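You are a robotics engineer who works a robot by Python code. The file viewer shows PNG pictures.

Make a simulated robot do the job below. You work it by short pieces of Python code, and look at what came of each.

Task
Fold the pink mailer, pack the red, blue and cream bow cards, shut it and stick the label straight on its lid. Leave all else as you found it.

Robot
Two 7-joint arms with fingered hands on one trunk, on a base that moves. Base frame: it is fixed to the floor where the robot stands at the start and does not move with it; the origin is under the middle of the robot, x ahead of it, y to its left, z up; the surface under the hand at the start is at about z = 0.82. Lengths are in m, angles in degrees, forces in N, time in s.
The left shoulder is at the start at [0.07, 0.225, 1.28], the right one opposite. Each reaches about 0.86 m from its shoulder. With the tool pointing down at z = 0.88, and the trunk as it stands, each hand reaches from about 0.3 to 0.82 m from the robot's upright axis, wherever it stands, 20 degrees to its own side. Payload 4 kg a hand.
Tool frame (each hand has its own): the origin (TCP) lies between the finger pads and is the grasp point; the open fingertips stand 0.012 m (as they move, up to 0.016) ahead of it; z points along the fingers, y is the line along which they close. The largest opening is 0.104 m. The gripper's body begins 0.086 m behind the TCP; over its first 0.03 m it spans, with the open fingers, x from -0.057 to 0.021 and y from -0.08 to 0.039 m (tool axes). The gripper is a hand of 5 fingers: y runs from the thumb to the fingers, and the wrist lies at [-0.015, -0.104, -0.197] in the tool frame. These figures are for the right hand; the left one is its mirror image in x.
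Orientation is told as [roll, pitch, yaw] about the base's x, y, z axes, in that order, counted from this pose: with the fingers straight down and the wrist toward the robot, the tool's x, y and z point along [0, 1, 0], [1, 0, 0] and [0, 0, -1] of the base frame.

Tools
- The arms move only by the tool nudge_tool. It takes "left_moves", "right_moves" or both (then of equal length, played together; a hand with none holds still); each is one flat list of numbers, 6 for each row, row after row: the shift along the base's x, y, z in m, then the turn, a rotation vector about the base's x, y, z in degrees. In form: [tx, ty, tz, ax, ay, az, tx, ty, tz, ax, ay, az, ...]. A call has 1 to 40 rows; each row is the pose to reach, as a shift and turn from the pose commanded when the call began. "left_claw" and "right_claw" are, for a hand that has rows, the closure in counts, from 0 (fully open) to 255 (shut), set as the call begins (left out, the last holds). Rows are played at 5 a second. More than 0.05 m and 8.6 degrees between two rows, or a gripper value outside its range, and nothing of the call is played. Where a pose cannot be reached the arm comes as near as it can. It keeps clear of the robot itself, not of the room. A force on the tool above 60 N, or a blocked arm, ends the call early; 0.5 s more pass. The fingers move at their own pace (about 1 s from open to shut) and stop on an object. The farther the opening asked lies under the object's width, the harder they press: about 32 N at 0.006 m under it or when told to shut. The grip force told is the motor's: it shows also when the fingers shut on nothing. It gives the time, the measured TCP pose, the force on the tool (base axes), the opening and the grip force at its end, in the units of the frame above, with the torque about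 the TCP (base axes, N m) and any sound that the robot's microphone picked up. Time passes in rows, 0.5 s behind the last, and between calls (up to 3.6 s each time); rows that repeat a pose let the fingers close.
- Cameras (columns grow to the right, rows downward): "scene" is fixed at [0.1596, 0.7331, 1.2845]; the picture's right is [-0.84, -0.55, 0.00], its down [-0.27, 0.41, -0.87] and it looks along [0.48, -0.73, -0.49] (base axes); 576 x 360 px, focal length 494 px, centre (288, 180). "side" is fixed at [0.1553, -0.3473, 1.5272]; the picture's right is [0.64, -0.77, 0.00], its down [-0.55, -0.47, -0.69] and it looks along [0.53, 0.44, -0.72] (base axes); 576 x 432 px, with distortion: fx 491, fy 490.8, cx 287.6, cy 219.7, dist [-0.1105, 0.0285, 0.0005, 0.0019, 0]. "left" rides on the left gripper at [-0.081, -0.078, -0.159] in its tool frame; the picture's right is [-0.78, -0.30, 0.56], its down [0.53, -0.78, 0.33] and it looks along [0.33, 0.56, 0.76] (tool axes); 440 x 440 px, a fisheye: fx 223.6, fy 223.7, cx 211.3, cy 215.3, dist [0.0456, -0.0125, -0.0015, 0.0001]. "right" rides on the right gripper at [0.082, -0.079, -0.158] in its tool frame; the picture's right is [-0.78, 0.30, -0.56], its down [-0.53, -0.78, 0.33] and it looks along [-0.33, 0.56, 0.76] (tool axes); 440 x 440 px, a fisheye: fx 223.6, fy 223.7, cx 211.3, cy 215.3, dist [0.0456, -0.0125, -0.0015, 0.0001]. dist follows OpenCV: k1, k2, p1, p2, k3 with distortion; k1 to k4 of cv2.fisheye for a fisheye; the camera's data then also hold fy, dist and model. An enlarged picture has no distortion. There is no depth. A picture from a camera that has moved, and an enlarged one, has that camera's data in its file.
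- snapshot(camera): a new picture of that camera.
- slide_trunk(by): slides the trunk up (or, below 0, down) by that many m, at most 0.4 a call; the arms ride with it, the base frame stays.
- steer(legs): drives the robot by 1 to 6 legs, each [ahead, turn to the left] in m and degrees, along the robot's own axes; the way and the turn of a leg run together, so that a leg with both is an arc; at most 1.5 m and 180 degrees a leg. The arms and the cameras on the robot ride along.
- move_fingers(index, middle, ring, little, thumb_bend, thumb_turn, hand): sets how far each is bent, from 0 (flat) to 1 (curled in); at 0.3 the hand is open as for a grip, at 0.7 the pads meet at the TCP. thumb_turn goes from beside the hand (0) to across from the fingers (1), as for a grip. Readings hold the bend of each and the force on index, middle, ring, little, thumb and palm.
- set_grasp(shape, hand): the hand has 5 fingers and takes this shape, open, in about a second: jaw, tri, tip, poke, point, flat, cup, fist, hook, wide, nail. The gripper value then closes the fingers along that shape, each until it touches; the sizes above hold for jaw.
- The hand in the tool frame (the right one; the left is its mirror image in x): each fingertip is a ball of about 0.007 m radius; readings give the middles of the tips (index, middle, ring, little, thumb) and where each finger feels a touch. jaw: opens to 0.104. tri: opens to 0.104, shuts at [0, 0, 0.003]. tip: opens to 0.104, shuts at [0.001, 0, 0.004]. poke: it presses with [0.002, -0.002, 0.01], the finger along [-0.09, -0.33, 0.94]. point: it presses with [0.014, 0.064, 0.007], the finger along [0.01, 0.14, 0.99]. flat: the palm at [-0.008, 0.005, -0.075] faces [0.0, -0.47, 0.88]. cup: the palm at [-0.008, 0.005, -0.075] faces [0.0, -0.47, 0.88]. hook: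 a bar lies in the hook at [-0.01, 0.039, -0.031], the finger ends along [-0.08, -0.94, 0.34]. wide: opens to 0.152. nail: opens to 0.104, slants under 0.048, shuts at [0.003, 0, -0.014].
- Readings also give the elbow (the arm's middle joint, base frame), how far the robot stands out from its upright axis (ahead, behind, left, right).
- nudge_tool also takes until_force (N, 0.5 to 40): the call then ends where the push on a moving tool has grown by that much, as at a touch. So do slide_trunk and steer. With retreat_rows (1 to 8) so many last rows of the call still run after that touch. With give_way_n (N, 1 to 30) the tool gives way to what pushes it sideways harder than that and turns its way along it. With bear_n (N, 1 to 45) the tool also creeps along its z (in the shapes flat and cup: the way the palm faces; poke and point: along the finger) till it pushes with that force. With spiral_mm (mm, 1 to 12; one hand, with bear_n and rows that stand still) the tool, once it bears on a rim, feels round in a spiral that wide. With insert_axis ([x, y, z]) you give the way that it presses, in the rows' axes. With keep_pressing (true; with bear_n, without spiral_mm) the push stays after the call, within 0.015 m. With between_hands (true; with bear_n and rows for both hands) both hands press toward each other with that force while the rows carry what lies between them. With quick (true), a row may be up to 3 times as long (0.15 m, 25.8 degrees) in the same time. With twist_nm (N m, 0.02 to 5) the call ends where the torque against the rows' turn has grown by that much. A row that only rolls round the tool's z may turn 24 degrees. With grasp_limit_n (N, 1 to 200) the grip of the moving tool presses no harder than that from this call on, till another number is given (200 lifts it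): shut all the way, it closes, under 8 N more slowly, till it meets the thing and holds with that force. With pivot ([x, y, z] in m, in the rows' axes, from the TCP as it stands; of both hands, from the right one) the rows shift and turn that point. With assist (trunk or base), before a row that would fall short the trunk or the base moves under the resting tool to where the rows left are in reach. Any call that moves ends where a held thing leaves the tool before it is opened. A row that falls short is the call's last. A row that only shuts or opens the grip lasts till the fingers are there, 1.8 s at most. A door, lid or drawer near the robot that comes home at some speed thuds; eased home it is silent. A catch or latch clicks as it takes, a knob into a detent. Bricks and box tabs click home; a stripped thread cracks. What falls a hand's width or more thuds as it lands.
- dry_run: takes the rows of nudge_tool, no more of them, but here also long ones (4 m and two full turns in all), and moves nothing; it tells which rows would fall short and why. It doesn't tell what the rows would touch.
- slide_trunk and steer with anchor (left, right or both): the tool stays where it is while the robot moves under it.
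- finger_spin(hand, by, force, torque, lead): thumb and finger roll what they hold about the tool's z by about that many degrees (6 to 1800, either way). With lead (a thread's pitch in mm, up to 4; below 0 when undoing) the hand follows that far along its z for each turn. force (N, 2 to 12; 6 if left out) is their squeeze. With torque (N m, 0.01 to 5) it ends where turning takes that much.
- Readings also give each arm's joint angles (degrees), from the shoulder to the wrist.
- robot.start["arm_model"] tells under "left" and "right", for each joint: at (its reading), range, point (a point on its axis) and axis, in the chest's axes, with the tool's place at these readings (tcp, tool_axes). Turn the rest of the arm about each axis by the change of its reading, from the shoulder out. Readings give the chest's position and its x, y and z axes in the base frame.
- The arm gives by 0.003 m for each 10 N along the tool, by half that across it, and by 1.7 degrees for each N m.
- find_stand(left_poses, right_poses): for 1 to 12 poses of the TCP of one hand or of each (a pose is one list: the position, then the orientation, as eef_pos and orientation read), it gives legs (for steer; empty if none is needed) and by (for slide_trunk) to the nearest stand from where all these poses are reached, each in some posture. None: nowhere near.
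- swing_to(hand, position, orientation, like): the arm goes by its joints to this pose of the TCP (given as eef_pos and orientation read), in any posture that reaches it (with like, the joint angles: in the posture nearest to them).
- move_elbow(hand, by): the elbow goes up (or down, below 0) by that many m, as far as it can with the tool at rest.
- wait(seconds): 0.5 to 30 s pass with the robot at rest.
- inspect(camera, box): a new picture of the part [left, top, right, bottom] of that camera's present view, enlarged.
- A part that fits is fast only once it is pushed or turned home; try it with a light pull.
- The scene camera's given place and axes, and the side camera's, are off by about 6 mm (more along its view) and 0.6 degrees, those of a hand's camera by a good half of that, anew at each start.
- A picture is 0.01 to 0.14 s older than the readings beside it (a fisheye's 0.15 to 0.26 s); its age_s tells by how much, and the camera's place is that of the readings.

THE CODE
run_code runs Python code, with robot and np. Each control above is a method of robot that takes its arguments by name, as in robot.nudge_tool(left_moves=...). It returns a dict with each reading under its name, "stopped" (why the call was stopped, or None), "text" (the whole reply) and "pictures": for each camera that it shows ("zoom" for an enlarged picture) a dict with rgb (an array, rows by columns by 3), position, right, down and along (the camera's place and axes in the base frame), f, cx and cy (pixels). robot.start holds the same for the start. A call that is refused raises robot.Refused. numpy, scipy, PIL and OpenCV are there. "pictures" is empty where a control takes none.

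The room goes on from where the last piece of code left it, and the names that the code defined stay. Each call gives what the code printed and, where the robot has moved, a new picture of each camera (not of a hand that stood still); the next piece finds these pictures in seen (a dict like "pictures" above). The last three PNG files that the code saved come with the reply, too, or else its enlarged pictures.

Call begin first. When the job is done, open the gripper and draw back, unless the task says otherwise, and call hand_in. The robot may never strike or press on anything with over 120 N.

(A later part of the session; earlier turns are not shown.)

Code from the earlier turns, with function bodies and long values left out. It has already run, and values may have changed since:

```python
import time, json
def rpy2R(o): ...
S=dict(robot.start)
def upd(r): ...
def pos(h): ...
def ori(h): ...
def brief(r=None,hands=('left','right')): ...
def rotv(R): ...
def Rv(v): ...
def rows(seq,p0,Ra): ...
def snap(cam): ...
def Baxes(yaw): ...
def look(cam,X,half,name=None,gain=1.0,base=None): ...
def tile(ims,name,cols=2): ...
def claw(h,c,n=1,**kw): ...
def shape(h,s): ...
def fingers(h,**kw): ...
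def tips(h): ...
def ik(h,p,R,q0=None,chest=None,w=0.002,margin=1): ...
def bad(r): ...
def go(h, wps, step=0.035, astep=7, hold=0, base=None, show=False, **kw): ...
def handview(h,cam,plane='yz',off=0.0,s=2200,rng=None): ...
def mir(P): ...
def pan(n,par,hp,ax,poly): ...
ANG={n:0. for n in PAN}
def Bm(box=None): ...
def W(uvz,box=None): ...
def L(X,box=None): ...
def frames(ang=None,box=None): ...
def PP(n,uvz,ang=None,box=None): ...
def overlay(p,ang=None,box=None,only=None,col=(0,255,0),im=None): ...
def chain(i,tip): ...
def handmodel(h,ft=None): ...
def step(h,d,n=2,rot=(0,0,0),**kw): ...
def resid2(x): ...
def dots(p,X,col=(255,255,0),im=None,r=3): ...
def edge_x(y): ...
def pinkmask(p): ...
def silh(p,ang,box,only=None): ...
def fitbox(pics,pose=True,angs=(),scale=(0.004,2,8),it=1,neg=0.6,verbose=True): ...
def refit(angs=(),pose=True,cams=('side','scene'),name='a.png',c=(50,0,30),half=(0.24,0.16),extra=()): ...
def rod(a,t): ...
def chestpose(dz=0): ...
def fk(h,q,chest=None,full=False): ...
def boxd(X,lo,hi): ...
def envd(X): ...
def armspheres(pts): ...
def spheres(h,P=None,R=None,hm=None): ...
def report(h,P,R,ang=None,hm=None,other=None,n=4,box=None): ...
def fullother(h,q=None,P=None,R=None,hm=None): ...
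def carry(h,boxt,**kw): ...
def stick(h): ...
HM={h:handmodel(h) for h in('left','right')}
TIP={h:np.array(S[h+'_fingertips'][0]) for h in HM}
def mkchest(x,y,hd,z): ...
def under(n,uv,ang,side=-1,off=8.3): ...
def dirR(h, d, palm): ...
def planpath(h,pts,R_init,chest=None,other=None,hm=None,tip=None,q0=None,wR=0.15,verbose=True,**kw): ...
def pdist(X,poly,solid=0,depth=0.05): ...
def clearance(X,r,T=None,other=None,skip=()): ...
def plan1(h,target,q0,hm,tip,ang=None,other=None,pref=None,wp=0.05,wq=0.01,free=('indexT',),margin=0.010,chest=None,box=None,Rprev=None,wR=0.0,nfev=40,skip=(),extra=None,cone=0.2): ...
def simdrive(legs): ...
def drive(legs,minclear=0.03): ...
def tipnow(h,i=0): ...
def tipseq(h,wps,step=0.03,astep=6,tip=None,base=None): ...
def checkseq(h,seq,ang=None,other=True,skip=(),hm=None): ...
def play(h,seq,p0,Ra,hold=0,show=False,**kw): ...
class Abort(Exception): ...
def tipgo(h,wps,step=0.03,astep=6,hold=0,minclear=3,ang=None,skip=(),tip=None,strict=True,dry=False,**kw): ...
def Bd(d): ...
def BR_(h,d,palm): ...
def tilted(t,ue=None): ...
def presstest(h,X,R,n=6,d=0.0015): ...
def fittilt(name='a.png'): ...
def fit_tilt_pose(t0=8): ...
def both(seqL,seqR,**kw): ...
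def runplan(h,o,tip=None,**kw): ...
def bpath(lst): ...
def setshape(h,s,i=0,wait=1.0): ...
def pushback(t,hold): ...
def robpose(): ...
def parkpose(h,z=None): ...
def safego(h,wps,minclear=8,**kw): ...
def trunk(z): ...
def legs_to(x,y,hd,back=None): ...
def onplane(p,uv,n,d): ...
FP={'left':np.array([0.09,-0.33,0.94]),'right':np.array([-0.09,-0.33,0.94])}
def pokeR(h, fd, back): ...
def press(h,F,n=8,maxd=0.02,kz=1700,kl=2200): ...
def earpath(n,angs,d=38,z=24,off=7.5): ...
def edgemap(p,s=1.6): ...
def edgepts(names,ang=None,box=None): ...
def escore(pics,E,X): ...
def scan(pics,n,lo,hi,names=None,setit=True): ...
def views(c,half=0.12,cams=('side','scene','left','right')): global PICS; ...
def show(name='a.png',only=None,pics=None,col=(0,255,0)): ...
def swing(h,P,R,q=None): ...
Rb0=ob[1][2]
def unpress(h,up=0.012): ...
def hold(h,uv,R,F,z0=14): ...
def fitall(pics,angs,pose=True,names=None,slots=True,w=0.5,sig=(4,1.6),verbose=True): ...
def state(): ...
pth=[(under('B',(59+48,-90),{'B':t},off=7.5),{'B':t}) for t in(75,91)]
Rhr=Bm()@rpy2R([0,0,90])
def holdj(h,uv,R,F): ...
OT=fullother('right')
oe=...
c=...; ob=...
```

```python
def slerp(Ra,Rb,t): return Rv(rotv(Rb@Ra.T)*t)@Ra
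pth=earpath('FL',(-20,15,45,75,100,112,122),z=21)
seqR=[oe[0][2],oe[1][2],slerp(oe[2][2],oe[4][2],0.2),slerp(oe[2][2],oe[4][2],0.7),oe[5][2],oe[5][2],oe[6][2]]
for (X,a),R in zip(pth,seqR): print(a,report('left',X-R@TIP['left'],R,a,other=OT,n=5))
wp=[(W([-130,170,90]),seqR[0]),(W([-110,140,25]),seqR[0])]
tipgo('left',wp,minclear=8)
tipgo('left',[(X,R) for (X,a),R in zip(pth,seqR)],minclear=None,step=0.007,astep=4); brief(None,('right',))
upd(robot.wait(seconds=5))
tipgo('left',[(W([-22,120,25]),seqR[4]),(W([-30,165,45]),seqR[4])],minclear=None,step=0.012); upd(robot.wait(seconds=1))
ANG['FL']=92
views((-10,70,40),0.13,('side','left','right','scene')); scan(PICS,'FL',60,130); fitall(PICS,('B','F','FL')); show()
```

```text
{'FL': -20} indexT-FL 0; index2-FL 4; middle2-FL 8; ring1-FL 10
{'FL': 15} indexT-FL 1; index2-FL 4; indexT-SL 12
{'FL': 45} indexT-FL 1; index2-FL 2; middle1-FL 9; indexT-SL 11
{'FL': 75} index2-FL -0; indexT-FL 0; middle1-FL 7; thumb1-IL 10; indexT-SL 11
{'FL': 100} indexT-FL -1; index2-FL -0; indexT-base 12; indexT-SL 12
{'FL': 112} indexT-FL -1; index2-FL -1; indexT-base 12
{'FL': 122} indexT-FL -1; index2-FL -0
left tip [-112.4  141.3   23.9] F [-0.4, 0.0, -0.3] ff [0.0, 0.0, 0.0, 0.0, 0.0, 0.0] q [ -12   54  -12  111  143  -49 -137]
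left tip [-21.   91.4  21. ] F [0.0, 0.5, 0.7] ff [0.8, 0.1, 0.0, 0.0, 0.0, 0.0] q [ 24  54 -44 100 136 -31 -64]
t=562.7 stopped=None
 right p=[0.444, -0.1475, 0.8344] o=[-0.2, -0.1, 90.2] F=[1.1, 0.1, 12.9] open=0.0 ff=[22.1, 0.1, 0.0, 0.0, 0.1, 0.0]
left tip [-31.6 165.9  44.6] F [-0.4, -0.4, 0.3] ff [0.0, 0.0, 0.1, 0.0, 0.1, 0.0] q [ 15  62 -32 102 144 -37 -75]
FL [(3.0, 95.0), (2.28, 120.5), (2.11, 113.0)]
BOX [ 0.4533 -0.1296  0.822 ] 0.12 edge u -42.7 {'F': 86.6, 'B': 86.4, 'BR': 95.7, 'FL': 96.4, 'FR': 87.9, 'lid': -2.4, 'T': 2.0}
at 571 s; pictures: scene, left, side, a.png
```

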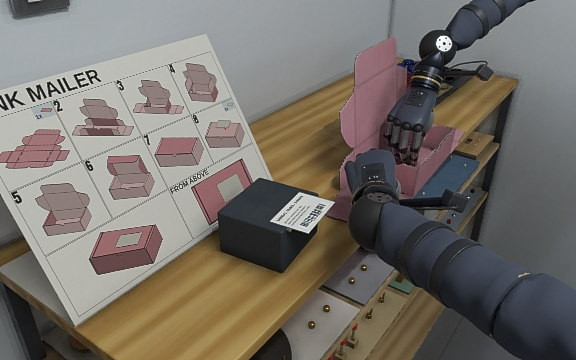

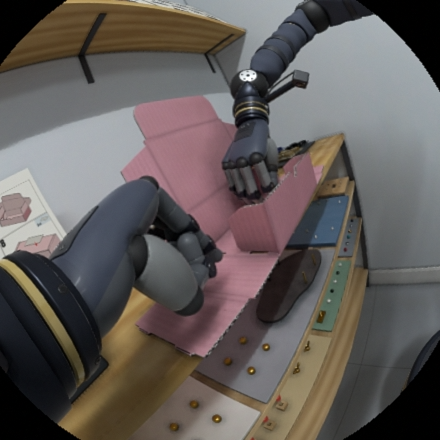

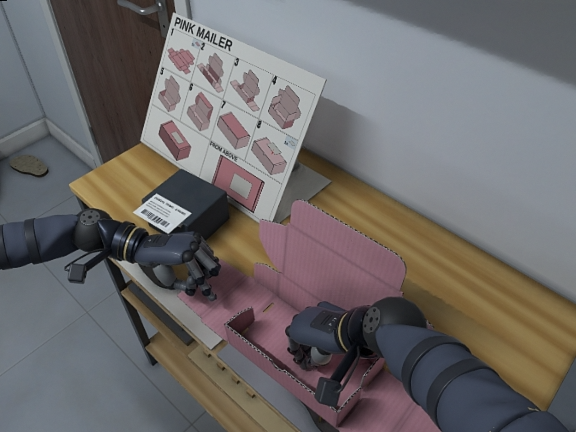

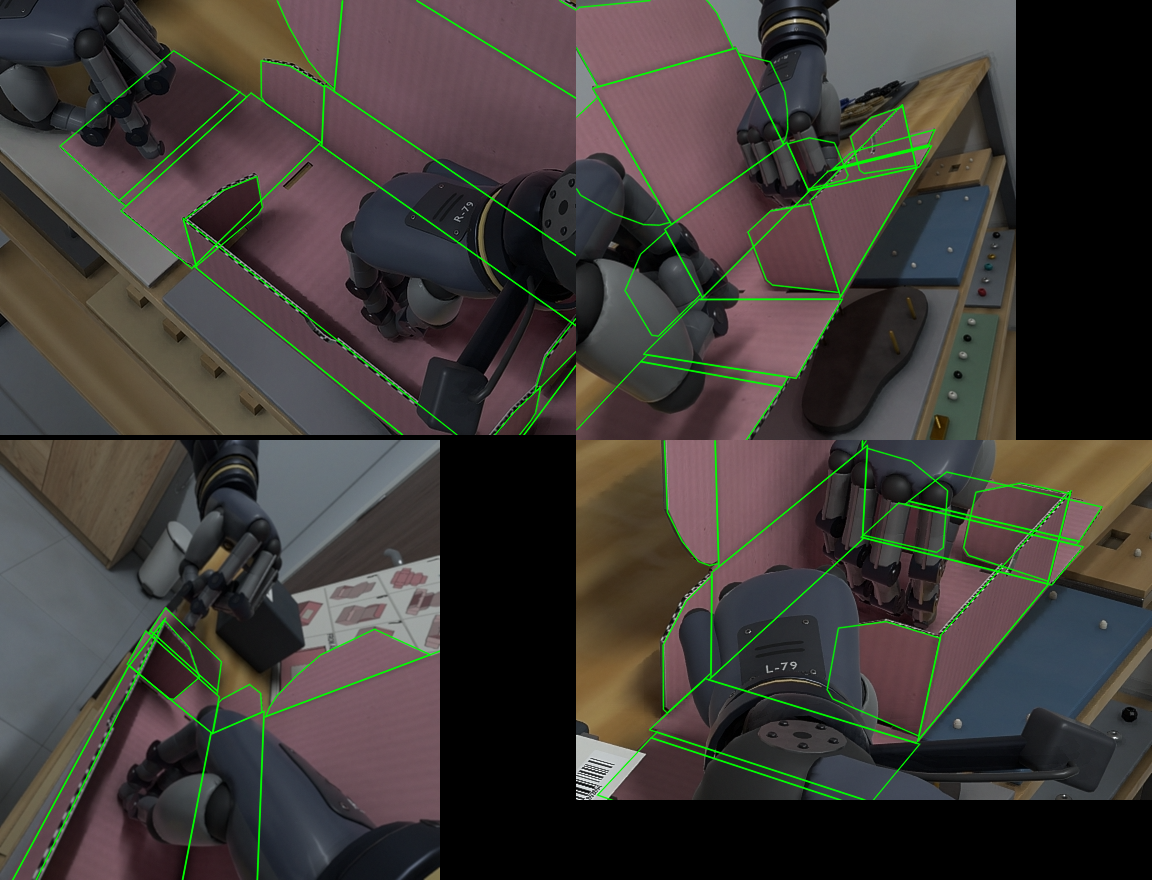

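```python
def multi(h,pth,Rs,q0s,chest=None,wR=0.2,**kw):
    best=None
    for R_ in Rs:
        for q0 in q0s:
            o,c=planpath(h,pth,R_,chest,q0=q0,wR=wR,verbose=False,**kw)
            if best is None or c<best[0]: best=(c,o)
    return best
def pr(h,o,other=None,tip=None,hm=None,fd=None):
    tip=TIP[h] if tip is None else tip
    for q,P,R,a in o: print({k:round(v) for k,v in (a or {}).items()},np.round(L(P+R@tip)).astype(int),'fing',np.round(R@(FP[h] if fd is None else fd)@Bm(),2),'y',np.round(R[:,1]@Bm(),2),'q',np.round(q).astype(int),report(h,P,R,a,hm or HM[h],other))
SOLID={'BL':1}
pth=earpath('BL',(-16,15,45,75,100,122),z=22)
for dx in(0,0.06):
    ch=(chestpose()[0]+[dx,0,0],chestpose()[1])
    c,ob=multi('left',pth,[pokeR('left',[-0.35,-0.1,-0.93],[0.3,-0.9,0]),pokeR('left',[-0.3,-0.3,-0.9],[0.9,-0.5,0])],[S['left_joint angles'],[50,20,-50,40,130,-70,-60]],ch,other=OT); print(dx,c); pr('left',ob,OT)
    if dx==0: ob0=ob
SOLID={}
```

```text
0 16.15646230744442
{'BL': -16} [ 78 140  21] fing [-0.93 -0.23 -0.29] y [ 0.6 -0.  -0.8] q [ 74  21 -71  38  89 -95  32] indexT-BL -0; index2-BL 5; thumb2-BL 7; middle1-table 10
{'BL': 15} [ 58 144  22] fing [-0.92 -0.29 -0.27] y [ 0.63 -0.11 -0.77] q [ 69  29 -66  51  95 -92  34] indexT-BL -1; index2-BL 6; middle1-table 9; thumb2-BL 11
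{'BL': 45} [ 39 138  23] fing [-0.91 -0.33 -0.27] y [ 0.64 -0.14 -0.75] q [ 65  34 -64  61  97 -88  38] indexT-BL -1; index2-BL 4; middle1-table 9; ring1-SL 11
{'BL': 75} [ 26 123  24] fing [-0.85 -0.43 -0.31] y [ 0.71 -0.13 -0.69] q [ 60  40 -61  74  97 -79  45] indexT-BL -1; index2-BL 2; ring1-SL 9; middle1-SL 9
{'BL': 100} [ 22 106  24] fing [-0.72 -0.59 -0.35] y [ 0.78 -0.02 -0.63] q [ 55  46 -59  87  92 -67  59] indexT-BL -1; index2-BL 0; ring1-SL 9; middle1-SL 11
{'BL': 122} [24 92 24] fing [-0.55 -0.75 -0.38] y [ 0.78  0.18 -0.6 ] q [ 51  49 -59  98  79 -59  81] indexT-BL -1; index2-BL -1; index1-B 9; ring1-SL 10
0.06 16.08057579299242
{'BL': -16} [ 78 140  21] fing [-0.93 -0.23 -0.29] y [ 0.6 -0.  -0.8] q [  63   31  -58   66   83 -100   46] indexT-BL -0; index2-BL 5; thumb2-BL 7; middle1-table 10
{'BL': 15} [ 58 144  22] fing [-0.92 -0.29 -0.27] y [ 0.63 -0.11 -0.77] q [ 57  37 -53  74  88 -95  45] indexT-BL -1; index2-BL 6; middle1-table 9; thumb2-BL 11
{'BL': 45} [ 39 138  23] fing [-0.9  -0.33 -0.27] y [ 0.64 -0.14 -0.75] q [ 53  41 -51  81  91 -91  48] indexT-BL -1; index2-BL 4; middle1-table 9; ring1-SL 11
{'BL': 75} [ 26 123  24] fing [-0.85 -0.43 -0.31] y [ 0.71 -0.13 -0.69] q [ 47  45 -48  91  90 -82  53] indexT-BL -1; index2-BL 2; ring1-SL 9; middle1-SL 9
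{'BL': 100} [ 22 106  24] fing [-0.72 -0.59 -0.35] y [ 0.78 -0.02 -0.63] q [ 40  50 -46 102  85 -71  66] indexT-BL -1; index2-BL 0; ring1-SL 9; middle1-SL 11
{'BL': 122} [24 92 24] fing [-0.55 -0.75 -0.38] y [ 0.78  0.18 -0.6 ] q [ 36  51 -44 111  71 -65  86] indexT-BL -1; index2-BL -1; index1-B 9; ring1-SL 10
at 571 s; pictures: none, as the robot has not moved
```

```python
ob=ob0
wp=[(W([-10,190,110]),slerp(ori('left'),ob[0][2],0.5)),(W([70,195,90]),ob[0][2]),(W([86,180,28]),ob[0][2]),(W([83,141,22]),ob[0][2])]
print(checkseq('left',tipseq('left',wp)[0])[:5])
tipgo('left',wp,minclear=3,dry=True)
tipgo('left',wp,minclear=3)
runplan('left',ob[1:],step=0.007); brief(None,('right',))
upd(robot.wait(seconds=5))
tipgo('left',[(W([23,120,26]),ob[4][2]),(W([15,165,50]),ob[4][2])],minclear=None,step=0.012); upd(robot.wait(seconds=1))
ANG['BL']=95
views((-10,70,40),0.13,('side','left','right','scene')); scan(PICS,'BL',60,130); fitall(PICS,('B','F','FL','BL','lid')); show()
```

```text
[(8.4, 'block', 'palm', 0), (11.0, 'table', 'middle1', 22), (11.5, 'board', 'middle0', 22), (13.7, 'BL', 'indexT', 22), (18.1, 'DL', 'thumb1', 22)]
every row is in reach
left fingertips at the last pose, as now bent (base frame): [[0.535, 0.013, 0.845], [0.568, 0.04, 0.873], [0.568, 0.057, 0.877], [0.57, 0.071, 0.879], [0.568, 0.023, 0.872]]
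left tip [ 82.6 140.4  21.8] F [0.1, -0.1, -0.6] ff [0.1, 0.0, 0.0, 0.0, 0.1, 0.0] q [ 76  20 -73  35  92 -95  30]
left tip [24.2 92.3 26.1] F [-1.2, 0.2, 0.5] ff [1.1, 0.1, 0.0, 0.1, 0.1, 0.0] q [ 58  51 -68  98  83 -54  82]
t=579.9 stopped=None
 right p=[0.4451, -0.1474, 0.8341] o=[-0.2, -0.1, 90.2] F=[0.3, 0.5, 11.7] open=0.0 ff=[21.8, 0.1, 0.0, 0.1, 0.1, 0.0]
left tip [ 14.4 166.8  54.4] F [0.0, -0.1, 0.3] ff [0.0, 0.0, 0.0, 0.1, 0.1, 0.1] q [ 59  55 -63  88 101 -68  53]
BL [(3.2, 92.0), (1.74, 120.5)]
BOX [ 0.453  -0.1294  0.822 ] 0.21 edge u -42.4 {'F': 87.5, 'B': 89.7, 'BL': 93.4, 'BR': 95.7, 'FL': 96.2, 'FR': 87.9, 'lid': -1.7, 'T': 2.0}
at 588 s; pictures: scene, left, side, a.png
```

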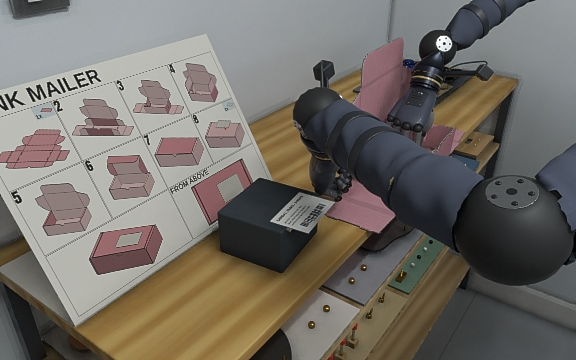

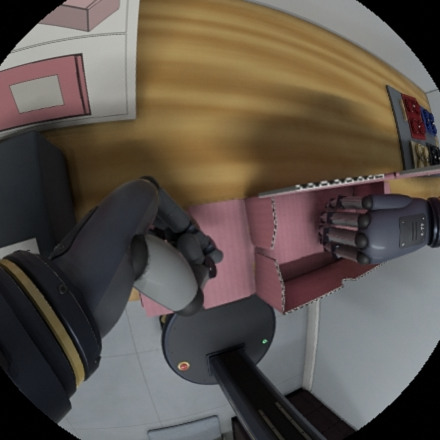

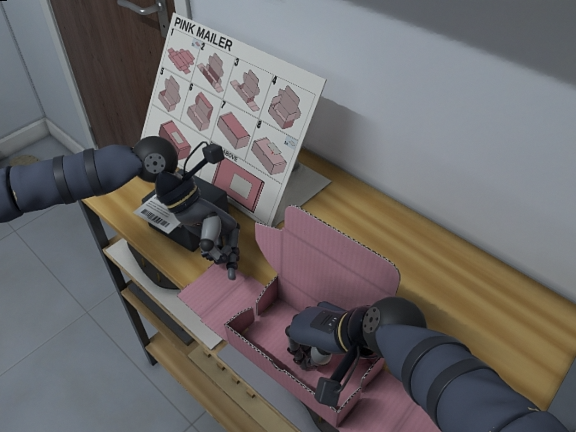

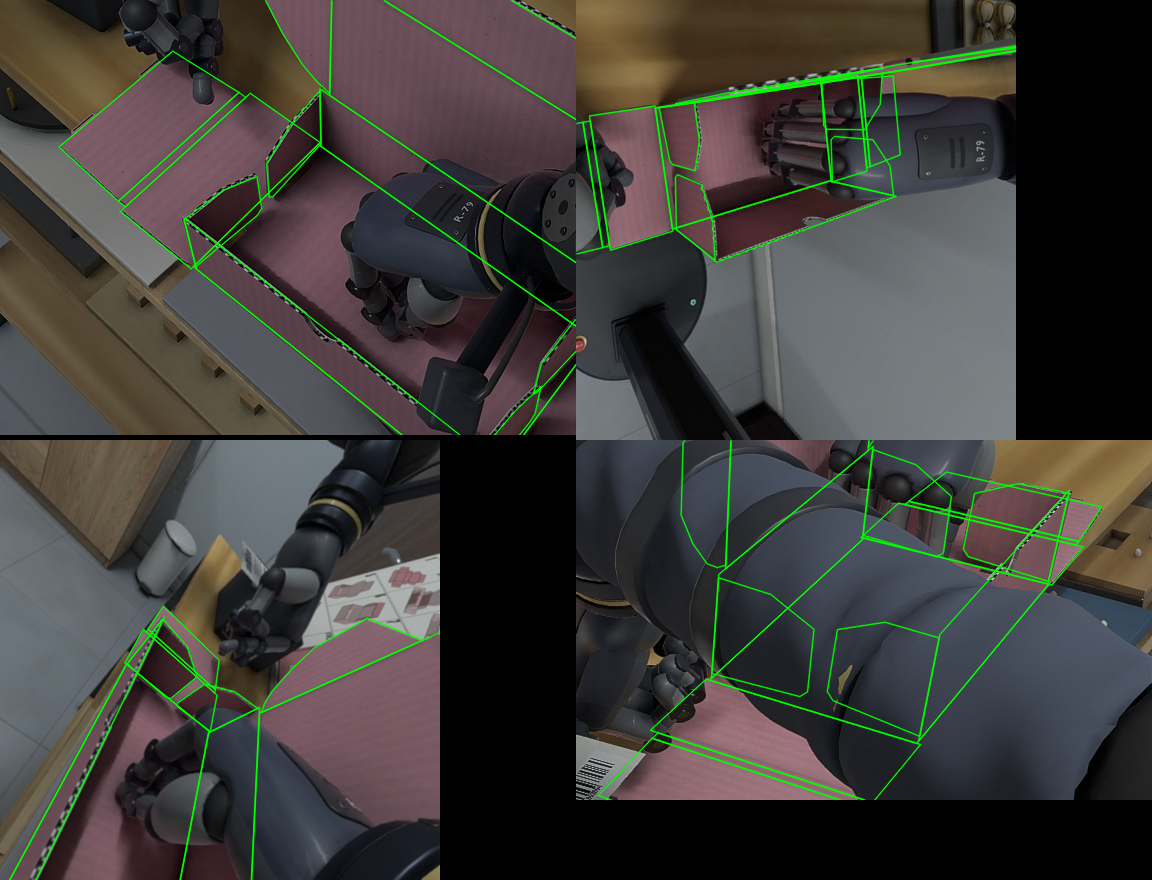

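```python
def sidepath(s_,lst,off=7.5):
    sg=1 if s_=='L' else -1
    return [(under('S'+s_,(u_,sg*(108+r_)),{'S'+s_:t},off=off),{'S'+s_:t}) for t,u_,r_ in lst]
SOLID={'SL':1,'PL':1,'IL':1}
pth=sidepath('L',[(-10,-49,52),(5,-49,52),(20,-45,52),(40,-35,52),(65,-22,51),(90,-12,50)])
c,os_=multi('left',pth,[pokeR('left',[0.7,-0.3,0.6],[-0.3,-0.9,0]),pokeR('left',[0.3,-0.7,0.6],[0.9,0.3,0]),pokeR('left',[0.5,-0.6,0.5],[0,0.6,0.8])],[S['left_joint angles'],[10,30,-40,80,-20,60,-80],[10,20,-40,80,40,-60,40]],other=OT,wR=0.12); print(c); pr('left',os_,OT)
SOLID={}
print(report('right',pos('right'),ori('right'),{'SL':90,'PL':90},n=8))
```

```text
11.34090551686428
{'SL': -10} [-49 158 -16] fing [ 0.31 -0.76  0.58] y [ 0.76  0.32 -0.56] q [ -22   -4    9  103  -65   28 -159] indexT-SL -2; index2-SL 1; index2-PL 2; indexT-PL 4
{'SL': 5} [-49 160  -3] fing [ 0.31 -0.76  0.58] y [ 0.77  0.32 -0.56] q [ -23   -2    8  106  -66   26 -156] indexT-SL -2; index2-SL 3; indexT-PL 4; index2-PL 4
{'SL': 20} [-45 159  11] fing [ 0.37 -0.74  0.56] y [ 0.72  0.35 -0.6 ] q [ -25    6    0  111  -70   12 -147] indexT-SL -1; index2-table 4; indexT-PL 4; index2-SL 4
{'SL': 40} [-35 153  28] fing [ 0.51 -0.65  0.56] y [ 0.54  0.24 -0.8 ] q [ -19   31  -19  122  -30  -20 -156] indexT-SL -1; indexT-PL 4; thumb2-SL 5; index1-table 5
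{'SL': 65} [-22 136  43] fing [ 0.57 -0.67  0.48] y [ 0.26  0.02 -0.97] q [   0   55  -32  127   12  -31 -156] indexT-SL 0; index2-SL 5; indexT-PL 6; middle1-table 8
{'SL': 90} [-12 116  50] fing [ 0.44 -0.82  0.38] y [ 0.23  0.08 -0.97] q [  31   65  -61  124   26  -26 -159] indexT-SL 1; index2-SL 5; indexT-PL 7; indexT-FL 8
indexT-base -0; middleT-base 0; thumbT-base 2; indexT-table 2; middleT-table 2; ringT-base 3; thumbT-table 4; middle2-base 4
at 588 s; pictures: none, as the robot has not moved
```

```python
SOLID={'SL':1,'PL':1,'IL':1}
cands=[]
for R_ in [pokeR('left',[0.75,-0.2,0.6],[-0.2,-0.95,0]),pokeR('left',[0.3,-0.7,0.6],[0.9,0.3,0]),pokeR('left',[0.8,-0.4,0.3],[0,-0.3,1]),pokeR('left',[0.6,-0.6,0.45],[-0.5,-0.3,0.8])]:
    o,c=planpath('left',pth,R_,q0=[10,30,-40,80,-20,40,-40],other=OT,wR=0.12,verbose=False); cands.append(o); print(c); pr('left',[o[0],o[2],o[3],o[5]],OT)
SOLID={}
```

```text
35.04205538383506
{'SL': -10} [-49 158 -16] fing [ 0.78 -0.04  0.63] y [-0.41 -0.91 -0.08] q [ -1  35 -25  77 -15  71 -67] indexT-SL 1; index2-SL 4; indexT-PL 6; indexT-table 6
{'SL': 20} [-45 159  11] fing [ 0.78 -0.04  0.63] y [-0.41 -0.91 -0.08] q [ -2  38 -24  83 -14  67 -65] indexT-SL 1; index2-SL 3; indexT-PL 7; indexT-table 7
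{'SL': 40} [-35 153  28] fing [0.8  0.   0.61] y [-0.33 -0.94 -0.11] q [ -5  39 -22  91 -14  55 -65] indexT-SL 1; index2-SL 1; indexT-PL 7; middle1-SL 9
{'SL': 90} [-12 116  50] fing [ 0.91 -0.41  0.08] y [-0.69 -0.7   0.15] q [ 16  49 -34  92 -26  57 -10] index2-SL -0; indexT-SL -0; middle1-PL 5; middle1-SL 6
29.039749878100874
{'SL': -10} [-49 158 -16] fing [ 0.43 -0.64  0.64] y [ 0.69  0.62 -0.37] q [  -6   28  -44   92 -108  -60  -99] indexT-SL -2; index2-SL 1; index2-PL 3; indexT-PL 5
{'SL': 20} [-45 159  11] fing [ 0.51 -0.62  0.6 ] y [ 0.64  0.65 -0.42] q [  -9   28  -40  101  -99  -56 -111] indexT-SL -1; index2-SL 4; indexT-PL 4; index2-PL 6
{'SL': 40} [-35 153  28] fing [ 0.63 -0.62  0.47] y [ 0.52  0.68 -0.52] q [  -9   29  -39  114  -76  -54 -136] indexT-SL -1; thumb2-SL 4; indexT-PL 4; index2-SL 5
{'SL': 90} [-12 116  50] fing [ 0.29 -0.96  0.07] y [ 0.65  0.5  -0.58] q [  35   63  -74  127  -19  -44 -159] indexT-SL -0; index2-SL 6; indexT-PL 6; indexT-FL 8
44.14633507288539
{'SL': -10} [-49 158 -16] fing [0.91 0.05 0.41] y [-0.6  -0.56  0.58] q [  6  16 -17  53  -9 101 -35] indexT-SL 1; index2-SL 1; indexT-table 6; indexT-PL 7
{'SL': 20} [-45 159  11] fing [0.87 0.09 0.48] y [-0.52 -0.75  0.4 ] q [  0  21 -14  70 -14  86 -43] index2-SL 1; indexT-SL 1; indexT-table 7; indexT-PL 7
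{'SL': 40} [-35 153  28] fing [0.82 0.05 0.57] y [-0.34 -0.94 -0.01] q [ -8  27  -9  90 -28  62 -51] index2-SL 1; indexT-SL 1; indexT-PL 7; middle1-SL 9
{'SL': 90} [-12 116  50] fing [ 0.91 -0.41  0.09] y [-0.7  -0.71  0.14] q [ 10  40 -20  92 -40  63  -1] index2-SL -0; indexT-SL 0; middle1-PL 5; middle1-SL 5
42.082884392384756
{'SL': -10} [-49 158 -16] fing [ 0.92 -0.04  0.4 ] y [-0.61 -0.62  0.5 ] q [  9  29 -38  59   4  95 -44] indexT-SL 1; index2-SL 1; indexT-table 6; indexT-PL 7
{'SL': 20} [-45 159  11] fing [0.89 0.03 0.46] y [-0.54 -0.76  0.37] q [  5  34 -34  72   3  82 -53] index2-SL 1; indexT-SL 1; indexT-table 7; indexT-PL 7
{'SL': 40} [-35 153  28] fing [0.84 0.02 0.55] y [-0.36 -0.93 -0.02] q [ -2  42 -28  91  -5  56 -66] index2-SL 1; indexT-SL 1; indexT-PL 7; middle1-SL 9
{'SL': 90} [-12 116  50] fing [ 0.91 -0.41  0.09] y [-0.7  -0.7   0.14] q [ 19  51 -40  92 -21  56 -14] index2-SL -0; indexT-SL 0; middle1-PL 5; middle1-SL 5
at 588 s; pictures: none, as the robot has not moved
```

```python
SOLID={'SL':1,'PL':1,'IL':1}
pth=sidepath('L',[(-12,-49,52),(5,-49,52),(20,-47,52),(40,-44,52),(58,-42,51),(75,-40,50),(90,-38,50)])
os_,c=planpath('left',pth,pokeR('left',[0.75,-0.2,0.6],[-0.2,-0.95,0]),q0=[10,30,-40,80,-20,40,-40],other=OT,wR=0.1,verbose=False,cone=0.3); print(c); pr('left',os_,OT)
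SOLID={}
Rs0=os_[0][2]
wp=[(W([-20,180,110]),ori('left')),(W([-130,200,100]),slerp(ori('left'),Rs0,0.4)),(W([-130,170,30]),Rs0),(W([-95,158,-18]),Rs0),(W([-50,158,-18]),Rs0)]
seq,p0,Ra=tipseq('left',wp,0.04,7.5); print(len(seq),checkseq('left',seq)[:5])
tipgo('left',wp,0.04,7.5,minclear=3,dry=True)
```

```text
4.983397654983931
{'SL': -12} [-49 157 -18] fing [0.77 0.01 0.64] y [-0.4  -0.92 -0.03] q [ -1  33 -25  75 -14  74 -68] indexT-SL 1; index2-SL 4; indexT-PL 6; indexT-table 6
{'SL': 5} [-49 160  -3] fing [0.77 0.01 0.64] y [-0.4  -0.92 -0.03] q [ -2  34 -24  78 -13  72 -67] indexT-SL 1; index2-SL 4; indexT-table 6; indexT-PL 6
{'SL': 20} [-47 159  11] fing [0.77 0.01 0.64] y [-0.4  -0.92 -0.03] q [ -2  35 -24  81 -13  70 -66] indexT-SL 1; index2-SL 3; indexT-PL 7; indexT-table 8
{'SL': 40} [-44 153  28] fing [ 0.74 -0.06  0.67] y [-0.4  -0.91 -0.13] q [ -1  38 -24  86 -15  66 -66] indexT-SL 1; index2-SL 2; indexT-PL 7; index2-PL 10
{'SL': 58} [-42 141  39] fing [ 0.75 -0.24  0.62] y [-0.42 -0.84 -0.35] q [ -1  47 -24  97 -24  52 -60] indexT-SL 1; index2-SL 2; indexT-PL 8; index2-PL 11
{'SL': 75} [-40 128  46] fing [ 0.76 -0.41  0.51] y [-0.42 -0.7  -0.57] q [  5  58 -31 108 -37  37 -47] indexT-SL 1; index2-SL 2; indexT-PL 9; index2-PL 12
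{'SL': 90} [-38 116  50] fing [ 0.73 -0.56  0.39] y [-0.47 -0.53 -0.71] q [ 18  63 -41 113 -56  35 -26] indexT-SL 1; index2-SL 2; indexT-FL 6; index2-FL 6
28 [(-25.8, 'block', 'cam', 12), (-13.4, 'table', 'cam', 15), (11.5, 'SL', 'indexT', 27), (13.6, 'PL', 'indexT', 27), (17.1, 'IL', 'indexT', 27)]
Traceback (most recent call last):
  File "code79", line 8, in <module>
    tipgo('left',wp,0.04,7.5,minclear=3,dry=True)
    ~~~~~^^^^^^^^^^^^^^^^^^^^^^^^^^^^^^^^^^^^^^^^
  File "code33", line 33, in tipgo
    if c[0][0]<minclear: raise Abort('clearance '+str(c[:4]))
                         ^^^^^^^^^^^^^^^^^^^^^^^^^^^^^^^^^^^^
Abort: clearance [(-25.8, 'block', 'cam', 12), (-13.4, 'table', 'cam', 15), (11.5, 'SL', 'indexT', 27), (13.6, 'PL', 'indexT', 27)]
at 588 s; pictures: none, as the robot has not moved
```

```python
rng=np.random.default_rng(0)
def seqclear(h,seq,T,ot,hm):
    X=np.concatenate([P+hm[0]@R.T for P,R in seq]); r=np.tile(hm[1],len(seq))
    d=np.min(list(clearance(X,r,T,None).values()),0).reshape(len(seq),-1).min(1)
    if ot is not None:
        big=hm[1]>0.011; Xb=X.reshape(len(seq),-1,3)[:,big|(np.arange(len(big))%4==0)]; rb=hm[1][big|(np.arange(len(big))%4==0)]
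        d=np.minimum(d,(np.linalg.norm(Xb[:,:,None]-ot[0][None,None],axis=3)-ot[1]-rb[None,:,None]).min((1,2))-0.01)
    return d
def ikchain(h,seq,q):
    worst=0; qs=[]
    for P,R in seq:
        q,e1,e2=ik(h,P,R,q,w=0.02,margin=4); worst=max(worst,e1,e2*2); qs.append(q)
    return worst,qs
def transit(h,X,R,want=0.02,tries=400,run=True,tip=None,hm=None,spread=0.12,**kw):
    sv_=dict(SOLID); SOLID.clear()
    try:
        hm=hm or handmodel(h); T=frames(); ot=fullother('left' if h=='right' else 'right'); tip=TIP[h] if tip is None else tip
        X0=pos(h)+ori(h)@tip; Ra=ori(h); cs=[]; cp=chestpose()[0]
        for k in range(tries):
            if k==0: wp=[(X,R)]
            else:
                n=1+(k%3>0)+(k%3>1); ts=np.sort(rng.random(n)); rs=np.sort(np.clip(ts+rng.normal(0,0.3,n),0,1)); sp=spread*rng.random()
                wp=[(X0+(X-X0)*t+rng.normal(0,sp*0.6,3)+np.array([-0.5,0,0.7])*sp,slerp(Ra,R,s)) for t,s in zip(ts,rs)]+[(X,R)]
            seq=tipseq(h,wp,0.02,7.5,tip)[0]; d=seqclear(h,seq,T,ot,hm)
            Xs=np.array([P+R_@tip for P,R_ in seq]); e0=seqclear(h,[(pos(h),Ra)],T,ot,hm)[0] if k==0 else e0
            need=np.minimum(want,np.minimum(e0-0.002+0.25*np.linalg.norm(Xs-X0,axis=1),d[-1]-0.002+0.25*np.linalg.norm(Xs-X,axis=1)))
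            Wr=np.array([P+R_@[0,-0.104,-0.197] for P,R_ in seq])
            if (d>=need).all() and np.hypot(*(Wr[:,:2]-cp[:2]).T).min()>0.2:
                cs.append((np.linalg.norm(np.diff(np.r_[[X0],Xs],axis=0),axis=1).sum(),wp))
                if k==0 or len(cs)>=12: break
        cs.sort(key=lambda c:c[0])
        for ln,wp in cs:
            seq,p0,Ra=tipseq(h,wp,0.04,7.5,tip)
            if len(seq)<=40:
                t=robot.dry_run(**{h+'_moves':rows(seq,p0,Ra)})['text']
                if not t.startswith('every row'): print('  dry:',t[:230].replace('\n',' ')); continue
            elif ikchain(h,seq,S[h+'_joint angles'])[0]>1: continue
            if run: return tipgo(h,wp,0.04,7.5,minclear=None,tip=tip,**kw)
            return wp
        raise Abort('no transit (%d clear)'%len(cs))
    finally: SOLID.update(sv_)
t0=time.time()
tipgo('left',[(W([5,175,100]),None)])
transit('left',W([-100,158,-15]),Rs0); print(time.time()-t0,S['left_elbow'])
```

```text
left tip [  2.1 176.1 101.9] F [0.4, 0.6, -0.1] ff [0.1, 0.0, 0.0, 0.1, 0.0, 0.0] q [ 64  59 -62  93 104 -72  57]
left tip [-100.   162.4  -14.9] F [0.3, 0.3, 1.0] ff [0.0, 0.1, 0.0, 0.0, 0.1, 0.1] q [-11  33 -19  83 164 -73 111]
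14.581275939941406 [-0.0264, 0.2586, 0.862]
at 595 s; pictures: scene, left, side
```

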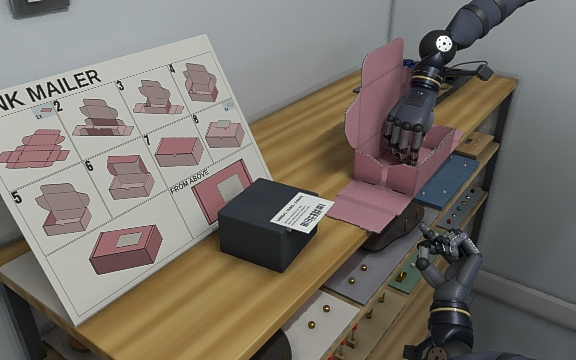

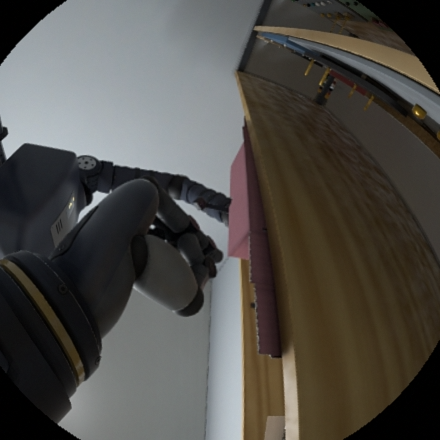

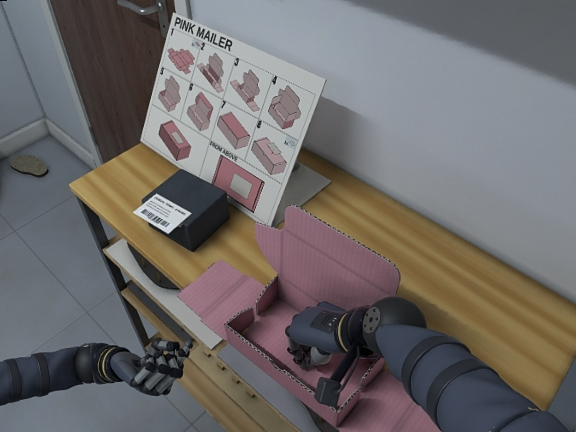

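```python
press('right',18,kz=2500)
wp=[(P+R@TIP['left'],R) for q,P,R,a in os_]
tipgo('left',wp,0.012,5,minclear=None,dry=True)
tipgo('left',wp[:1],minclear=2,step=0.012)
tipgo('left',wp[1:5],0.008,4,minclear=None); brief(None,('right',))
ANG['SL']=56
views((0,120,40),0.13,('side','right','scene','left')); scan(PICS,'SL',30,80,['SL','IL']); show()
```

```text
right press [-14.7 -12.6   8.8] [-0.13, 0.19, 16.07] [26.2, 0.1, 0.1, 0.0, 0.0, 0.0] 0.0022
every row is in reach
left fingertips at the last pose, as now bent (base frame): [[0.416, -0.012, 0.873], [0.377, 0.02, 0.878], [0.364, 0.02, 0.891], [0.353, 0.021, 0.899], [0.39, 0.022, 0.868]]
left tip [-47.8 160.3 -18.8] F [0.1, 0.2, -0.7] ff [0.0, 0.0, 0.1, 0.0, 0.0, 0.1] q [ -3  26 -14  74 155 -76 119]
left tip [-43.7 144.1  37.4] F [0.1, 2.7, -0.4] ff [1.6, 0.0, 0.1, 0.1, 0.0, 0.1] q [ -7  31  -5  97 133 -62 136]
t=600.0 stopped=None
 right p=[0.4452, -0.1469, 0.8339] o=[-0.1, -0.2, 90.2] F=[0.2, 1.5, 16.6] open=0.0 ff=[26.2, 0.1, 0.0, 0.0, 0.1, 0.0]
SL [(3.01, 59.5), (1.24, 79.0), (1.24, 76.0)]
at 600 s; pictures: scene, left, side, a.png
```

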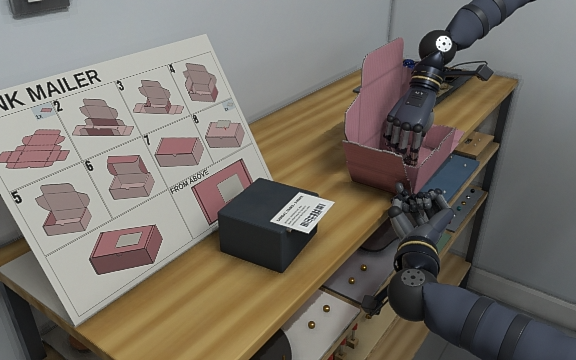

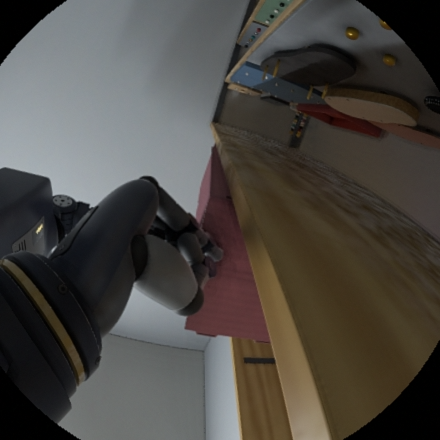

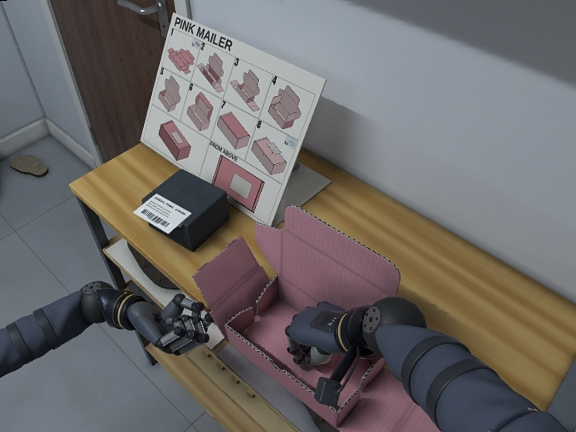

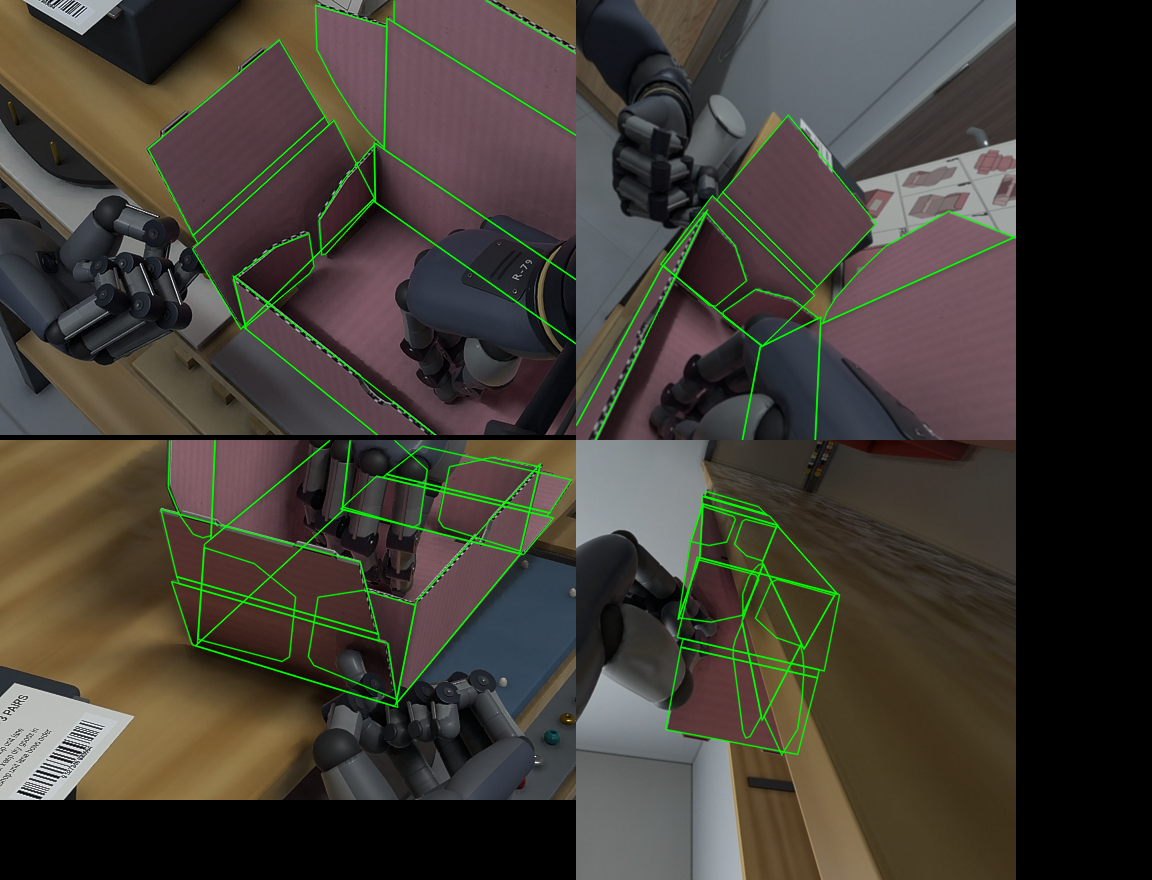

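```python
tipgo('left',wp[5:],0.006,4,minclear=None)
tipgo('left',[(W([-38,113,50]),wp[-1][1])],0.003,minclear=None,hold=2)
ANG['SL']=90
views((0,100,60),0.13,('side','right','scene')); scan(PICS,'SL',70,100,['SL','IL']); fitall(PICS,('SL','B','F','lid','IL')); show()
for k in range(3):
    upd(robot.wait(seconds=8)); print(S['left_finger forces'][0],S['left_mean force'],np.round(L(tipnow('left')),1))
```

```text
left tip [-35.2 118.   53.9] F [-0.4, 2.2, 0.8] ff [2.5, 0.1, 0.0, 0.1, 0.1, 0.0] q [  5  51 -19 113 107 -49 165]
left tip [-36.  117.7  51.8] F [-0.5, 4.6, 1.6] ff [5.5, 0.0, 0.0, 0.1, 0.1, 0.0] q [  4  50 -19 113 107 -49 164]
SL [(2.73, 91.0), (1.03, 76.5)]
BOX [ 0.4528 -0.1294  0.822 ] 0.21 edge u -42.2 {'F': 87.1, 'B': 89.7, 'BL': 93.4, 'BR': 95.7, 'FL': 96.2, 'FR': 87.9, 'lid': -2.0, 'T': 2.0, 'SL': 91.1, 'IL': -0.3}
7.1 [0.71, 7.27, 2.72] [-38.2 115.5  51.4]
7.1 [0.72, 7.15, 2.61] [-38.1 115.5  51.5]
7.1 [0.72, 7.13, 2.64] [-38.1 115.   50.7]
at 627 s; pictures: scene, left, side, a.png
```

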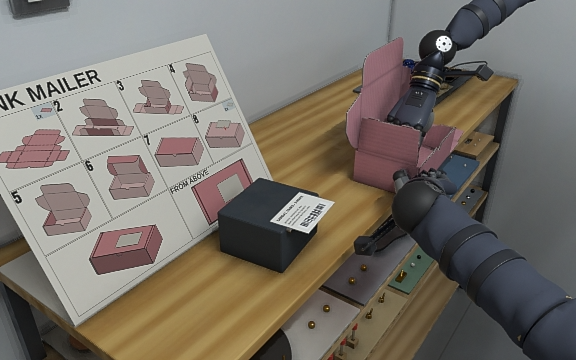

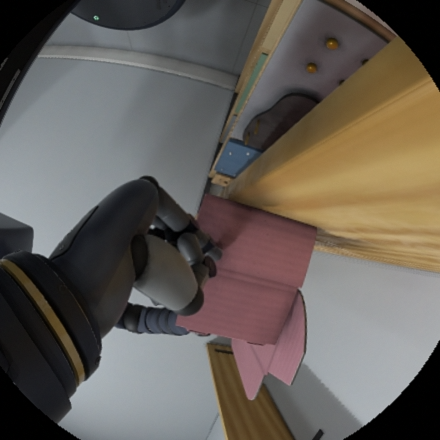

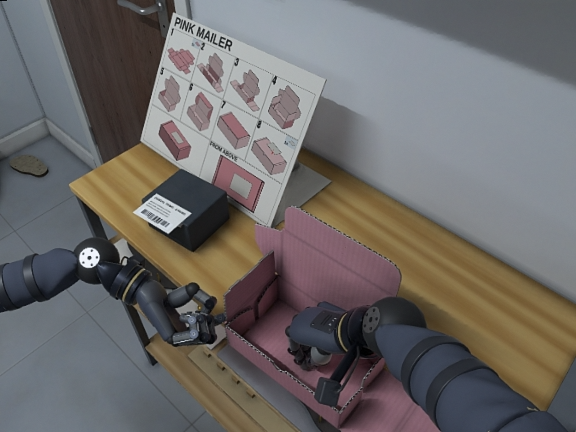

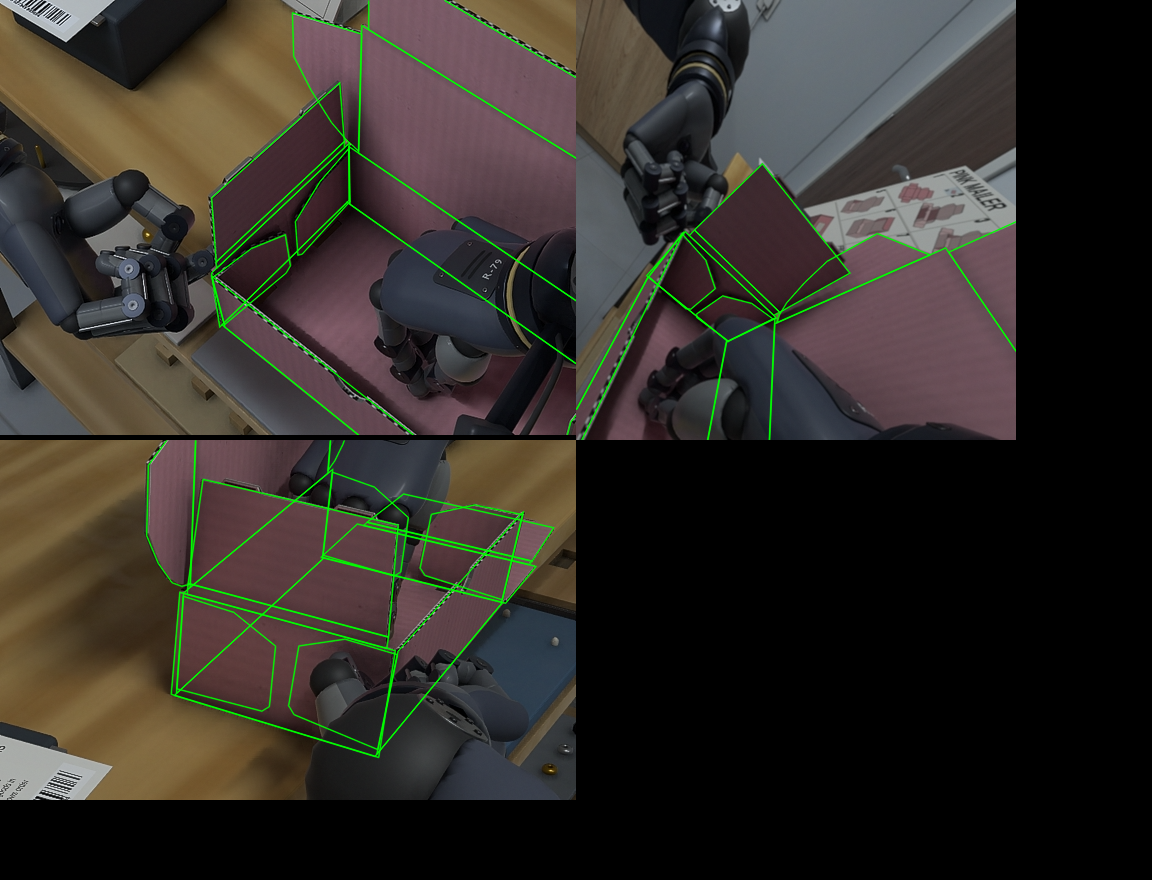

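```python
tipgo('left',[(W([-45,135,50]),None),(W([-90,175,60]),None)],0.01,minclear=None)
views((0,100,60),0.13,('side','right','scene')); scan(PICS,'SL',60,100,['SL','IL'])
def jawR(s_,al):
    sg=1 if s_=='L' else -1; a=np.radians(al)
    y=np.array([0,-sg*np.cos(a),np.sin(a)]); z=np.array([0,-sg*np.sin(a),-np.cos(a)])
    return Bm()@np.c_[np.cross(y,z),y,z]
transit('left',W([-25,200,130]),jawR('L',25))
shape('left','jaw'); JT={}
for c_ in(115,150,195,230,115):
    claw('left',c_,6); JT[c_]=np.array(S['left_fingertips']); print(c_,S['left_opening'],S['left_fingertips'])
HM['left']=handmodel('left'); TIP['left']=np.zeros(3)
```

```text
left tip [-90.4 173.5  57.8] F [0.2, -1.3, 0.0] ff [0.1, 0.0, 0.0, 0.0, 0.0, 0.0] q [-17  58  -1 118 120 -50 153]
SL [(2.65, 69.5), (1.32, 87.5), (1.31, 90.0)]
  dry: left hand would fall short: row 7, 8, 9, 10, 11, 12, 13, 14, 15, 16, 17 (row 7: joint 3, 5, 7 at its end (1 is at the shoulder); short by 0.008 m and 9.0 degrees; another posture of the arm reaches the last pose; with assist the r
Traceback (most recent call last):
  File "code83", line 7, in <module>
    transit('left',W([-25,200,130]),jawR('L',25))
    ~~~~~~~^^^^^^^^^^^^^^^^^^^^^^^^^^^^^^^^^^^^^^
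  File "code80", line 40, in transit
    raise Abort('no transit (%d clear)'%len(cs))
Abort: no transit (1 clear)
at 630 s; pictures: scene, left, side, 1131_zoom.png, 1133_zoom.png, 1135_zoom.png
```

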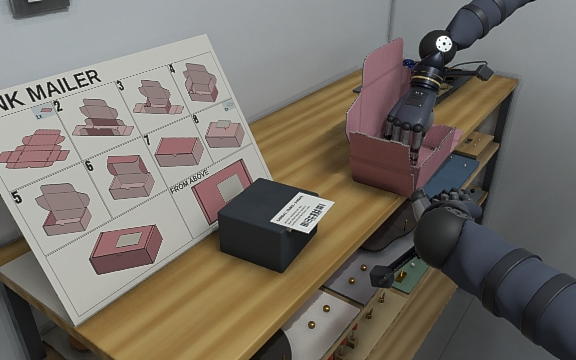

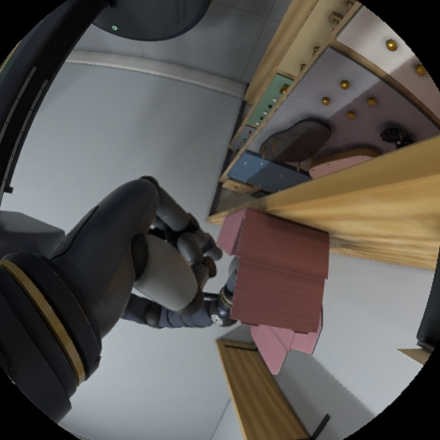

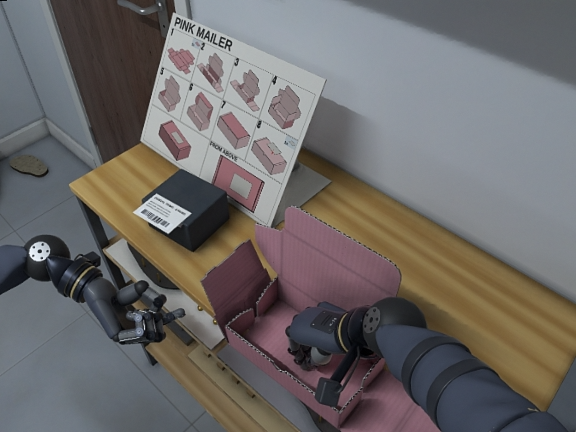

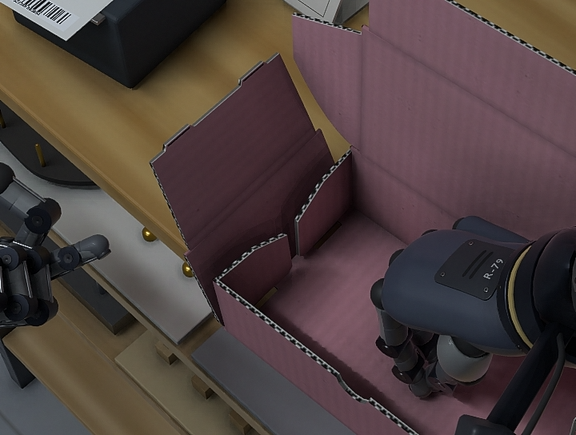

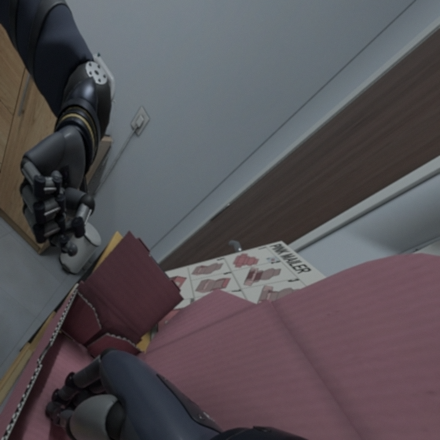

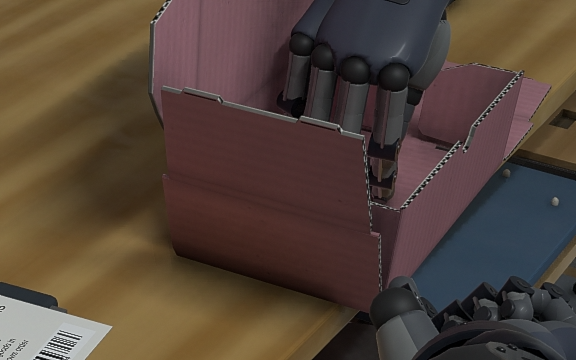

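```python
print(S['left_joint angles'])
tipgo('left',[(W([-160,230,100]),None)],strict=False)
Rj=jawR('L',25); Pj=W([-150,260,170])
for q0 in([50,40,-60,90,90,-60,-60],[50,40,-60,90,-60,50,110],[40,60,-60,100,0,50,40]):
    q,e1,e2=ik('left',Pj,Rj,q0,w=0.02); q2,e3,e4=ik('left',W([-12,105,18]),jawR('L',0),q,w=0.02); print(np.round(q),round(e1,1),np.round(q2),round(e3,1))
```

```text
[-16.8, 58.2, -1.3, 118.0, 119.5, -50.4, 153.0]
left tip [-158.9  230.2  100.3] F [0.2, -0.8, -0.2] ff [0.0, 0.1, 0.1, 0.1, 0.0, 0.1] q [-46  55  32 126 127 -61 149]
[ 56.  92. -59. 113. 151. -68. -82.] 0.0 [ 70.  47. -79.  95. 103. -60. -49.] 0.0
[ 55.  93. -58. 113. -29.  68.  98.] 0.0 [ 69.  47. -78.  95. -77.  60. 131.] 0.0
[ 45.  93. -49. 113. -28.  68.  97.] 0.0 [ 64.  46. -72.  95. -81.  64. 132.] 0.0
at 632 s; pictures: scene, left, side
```

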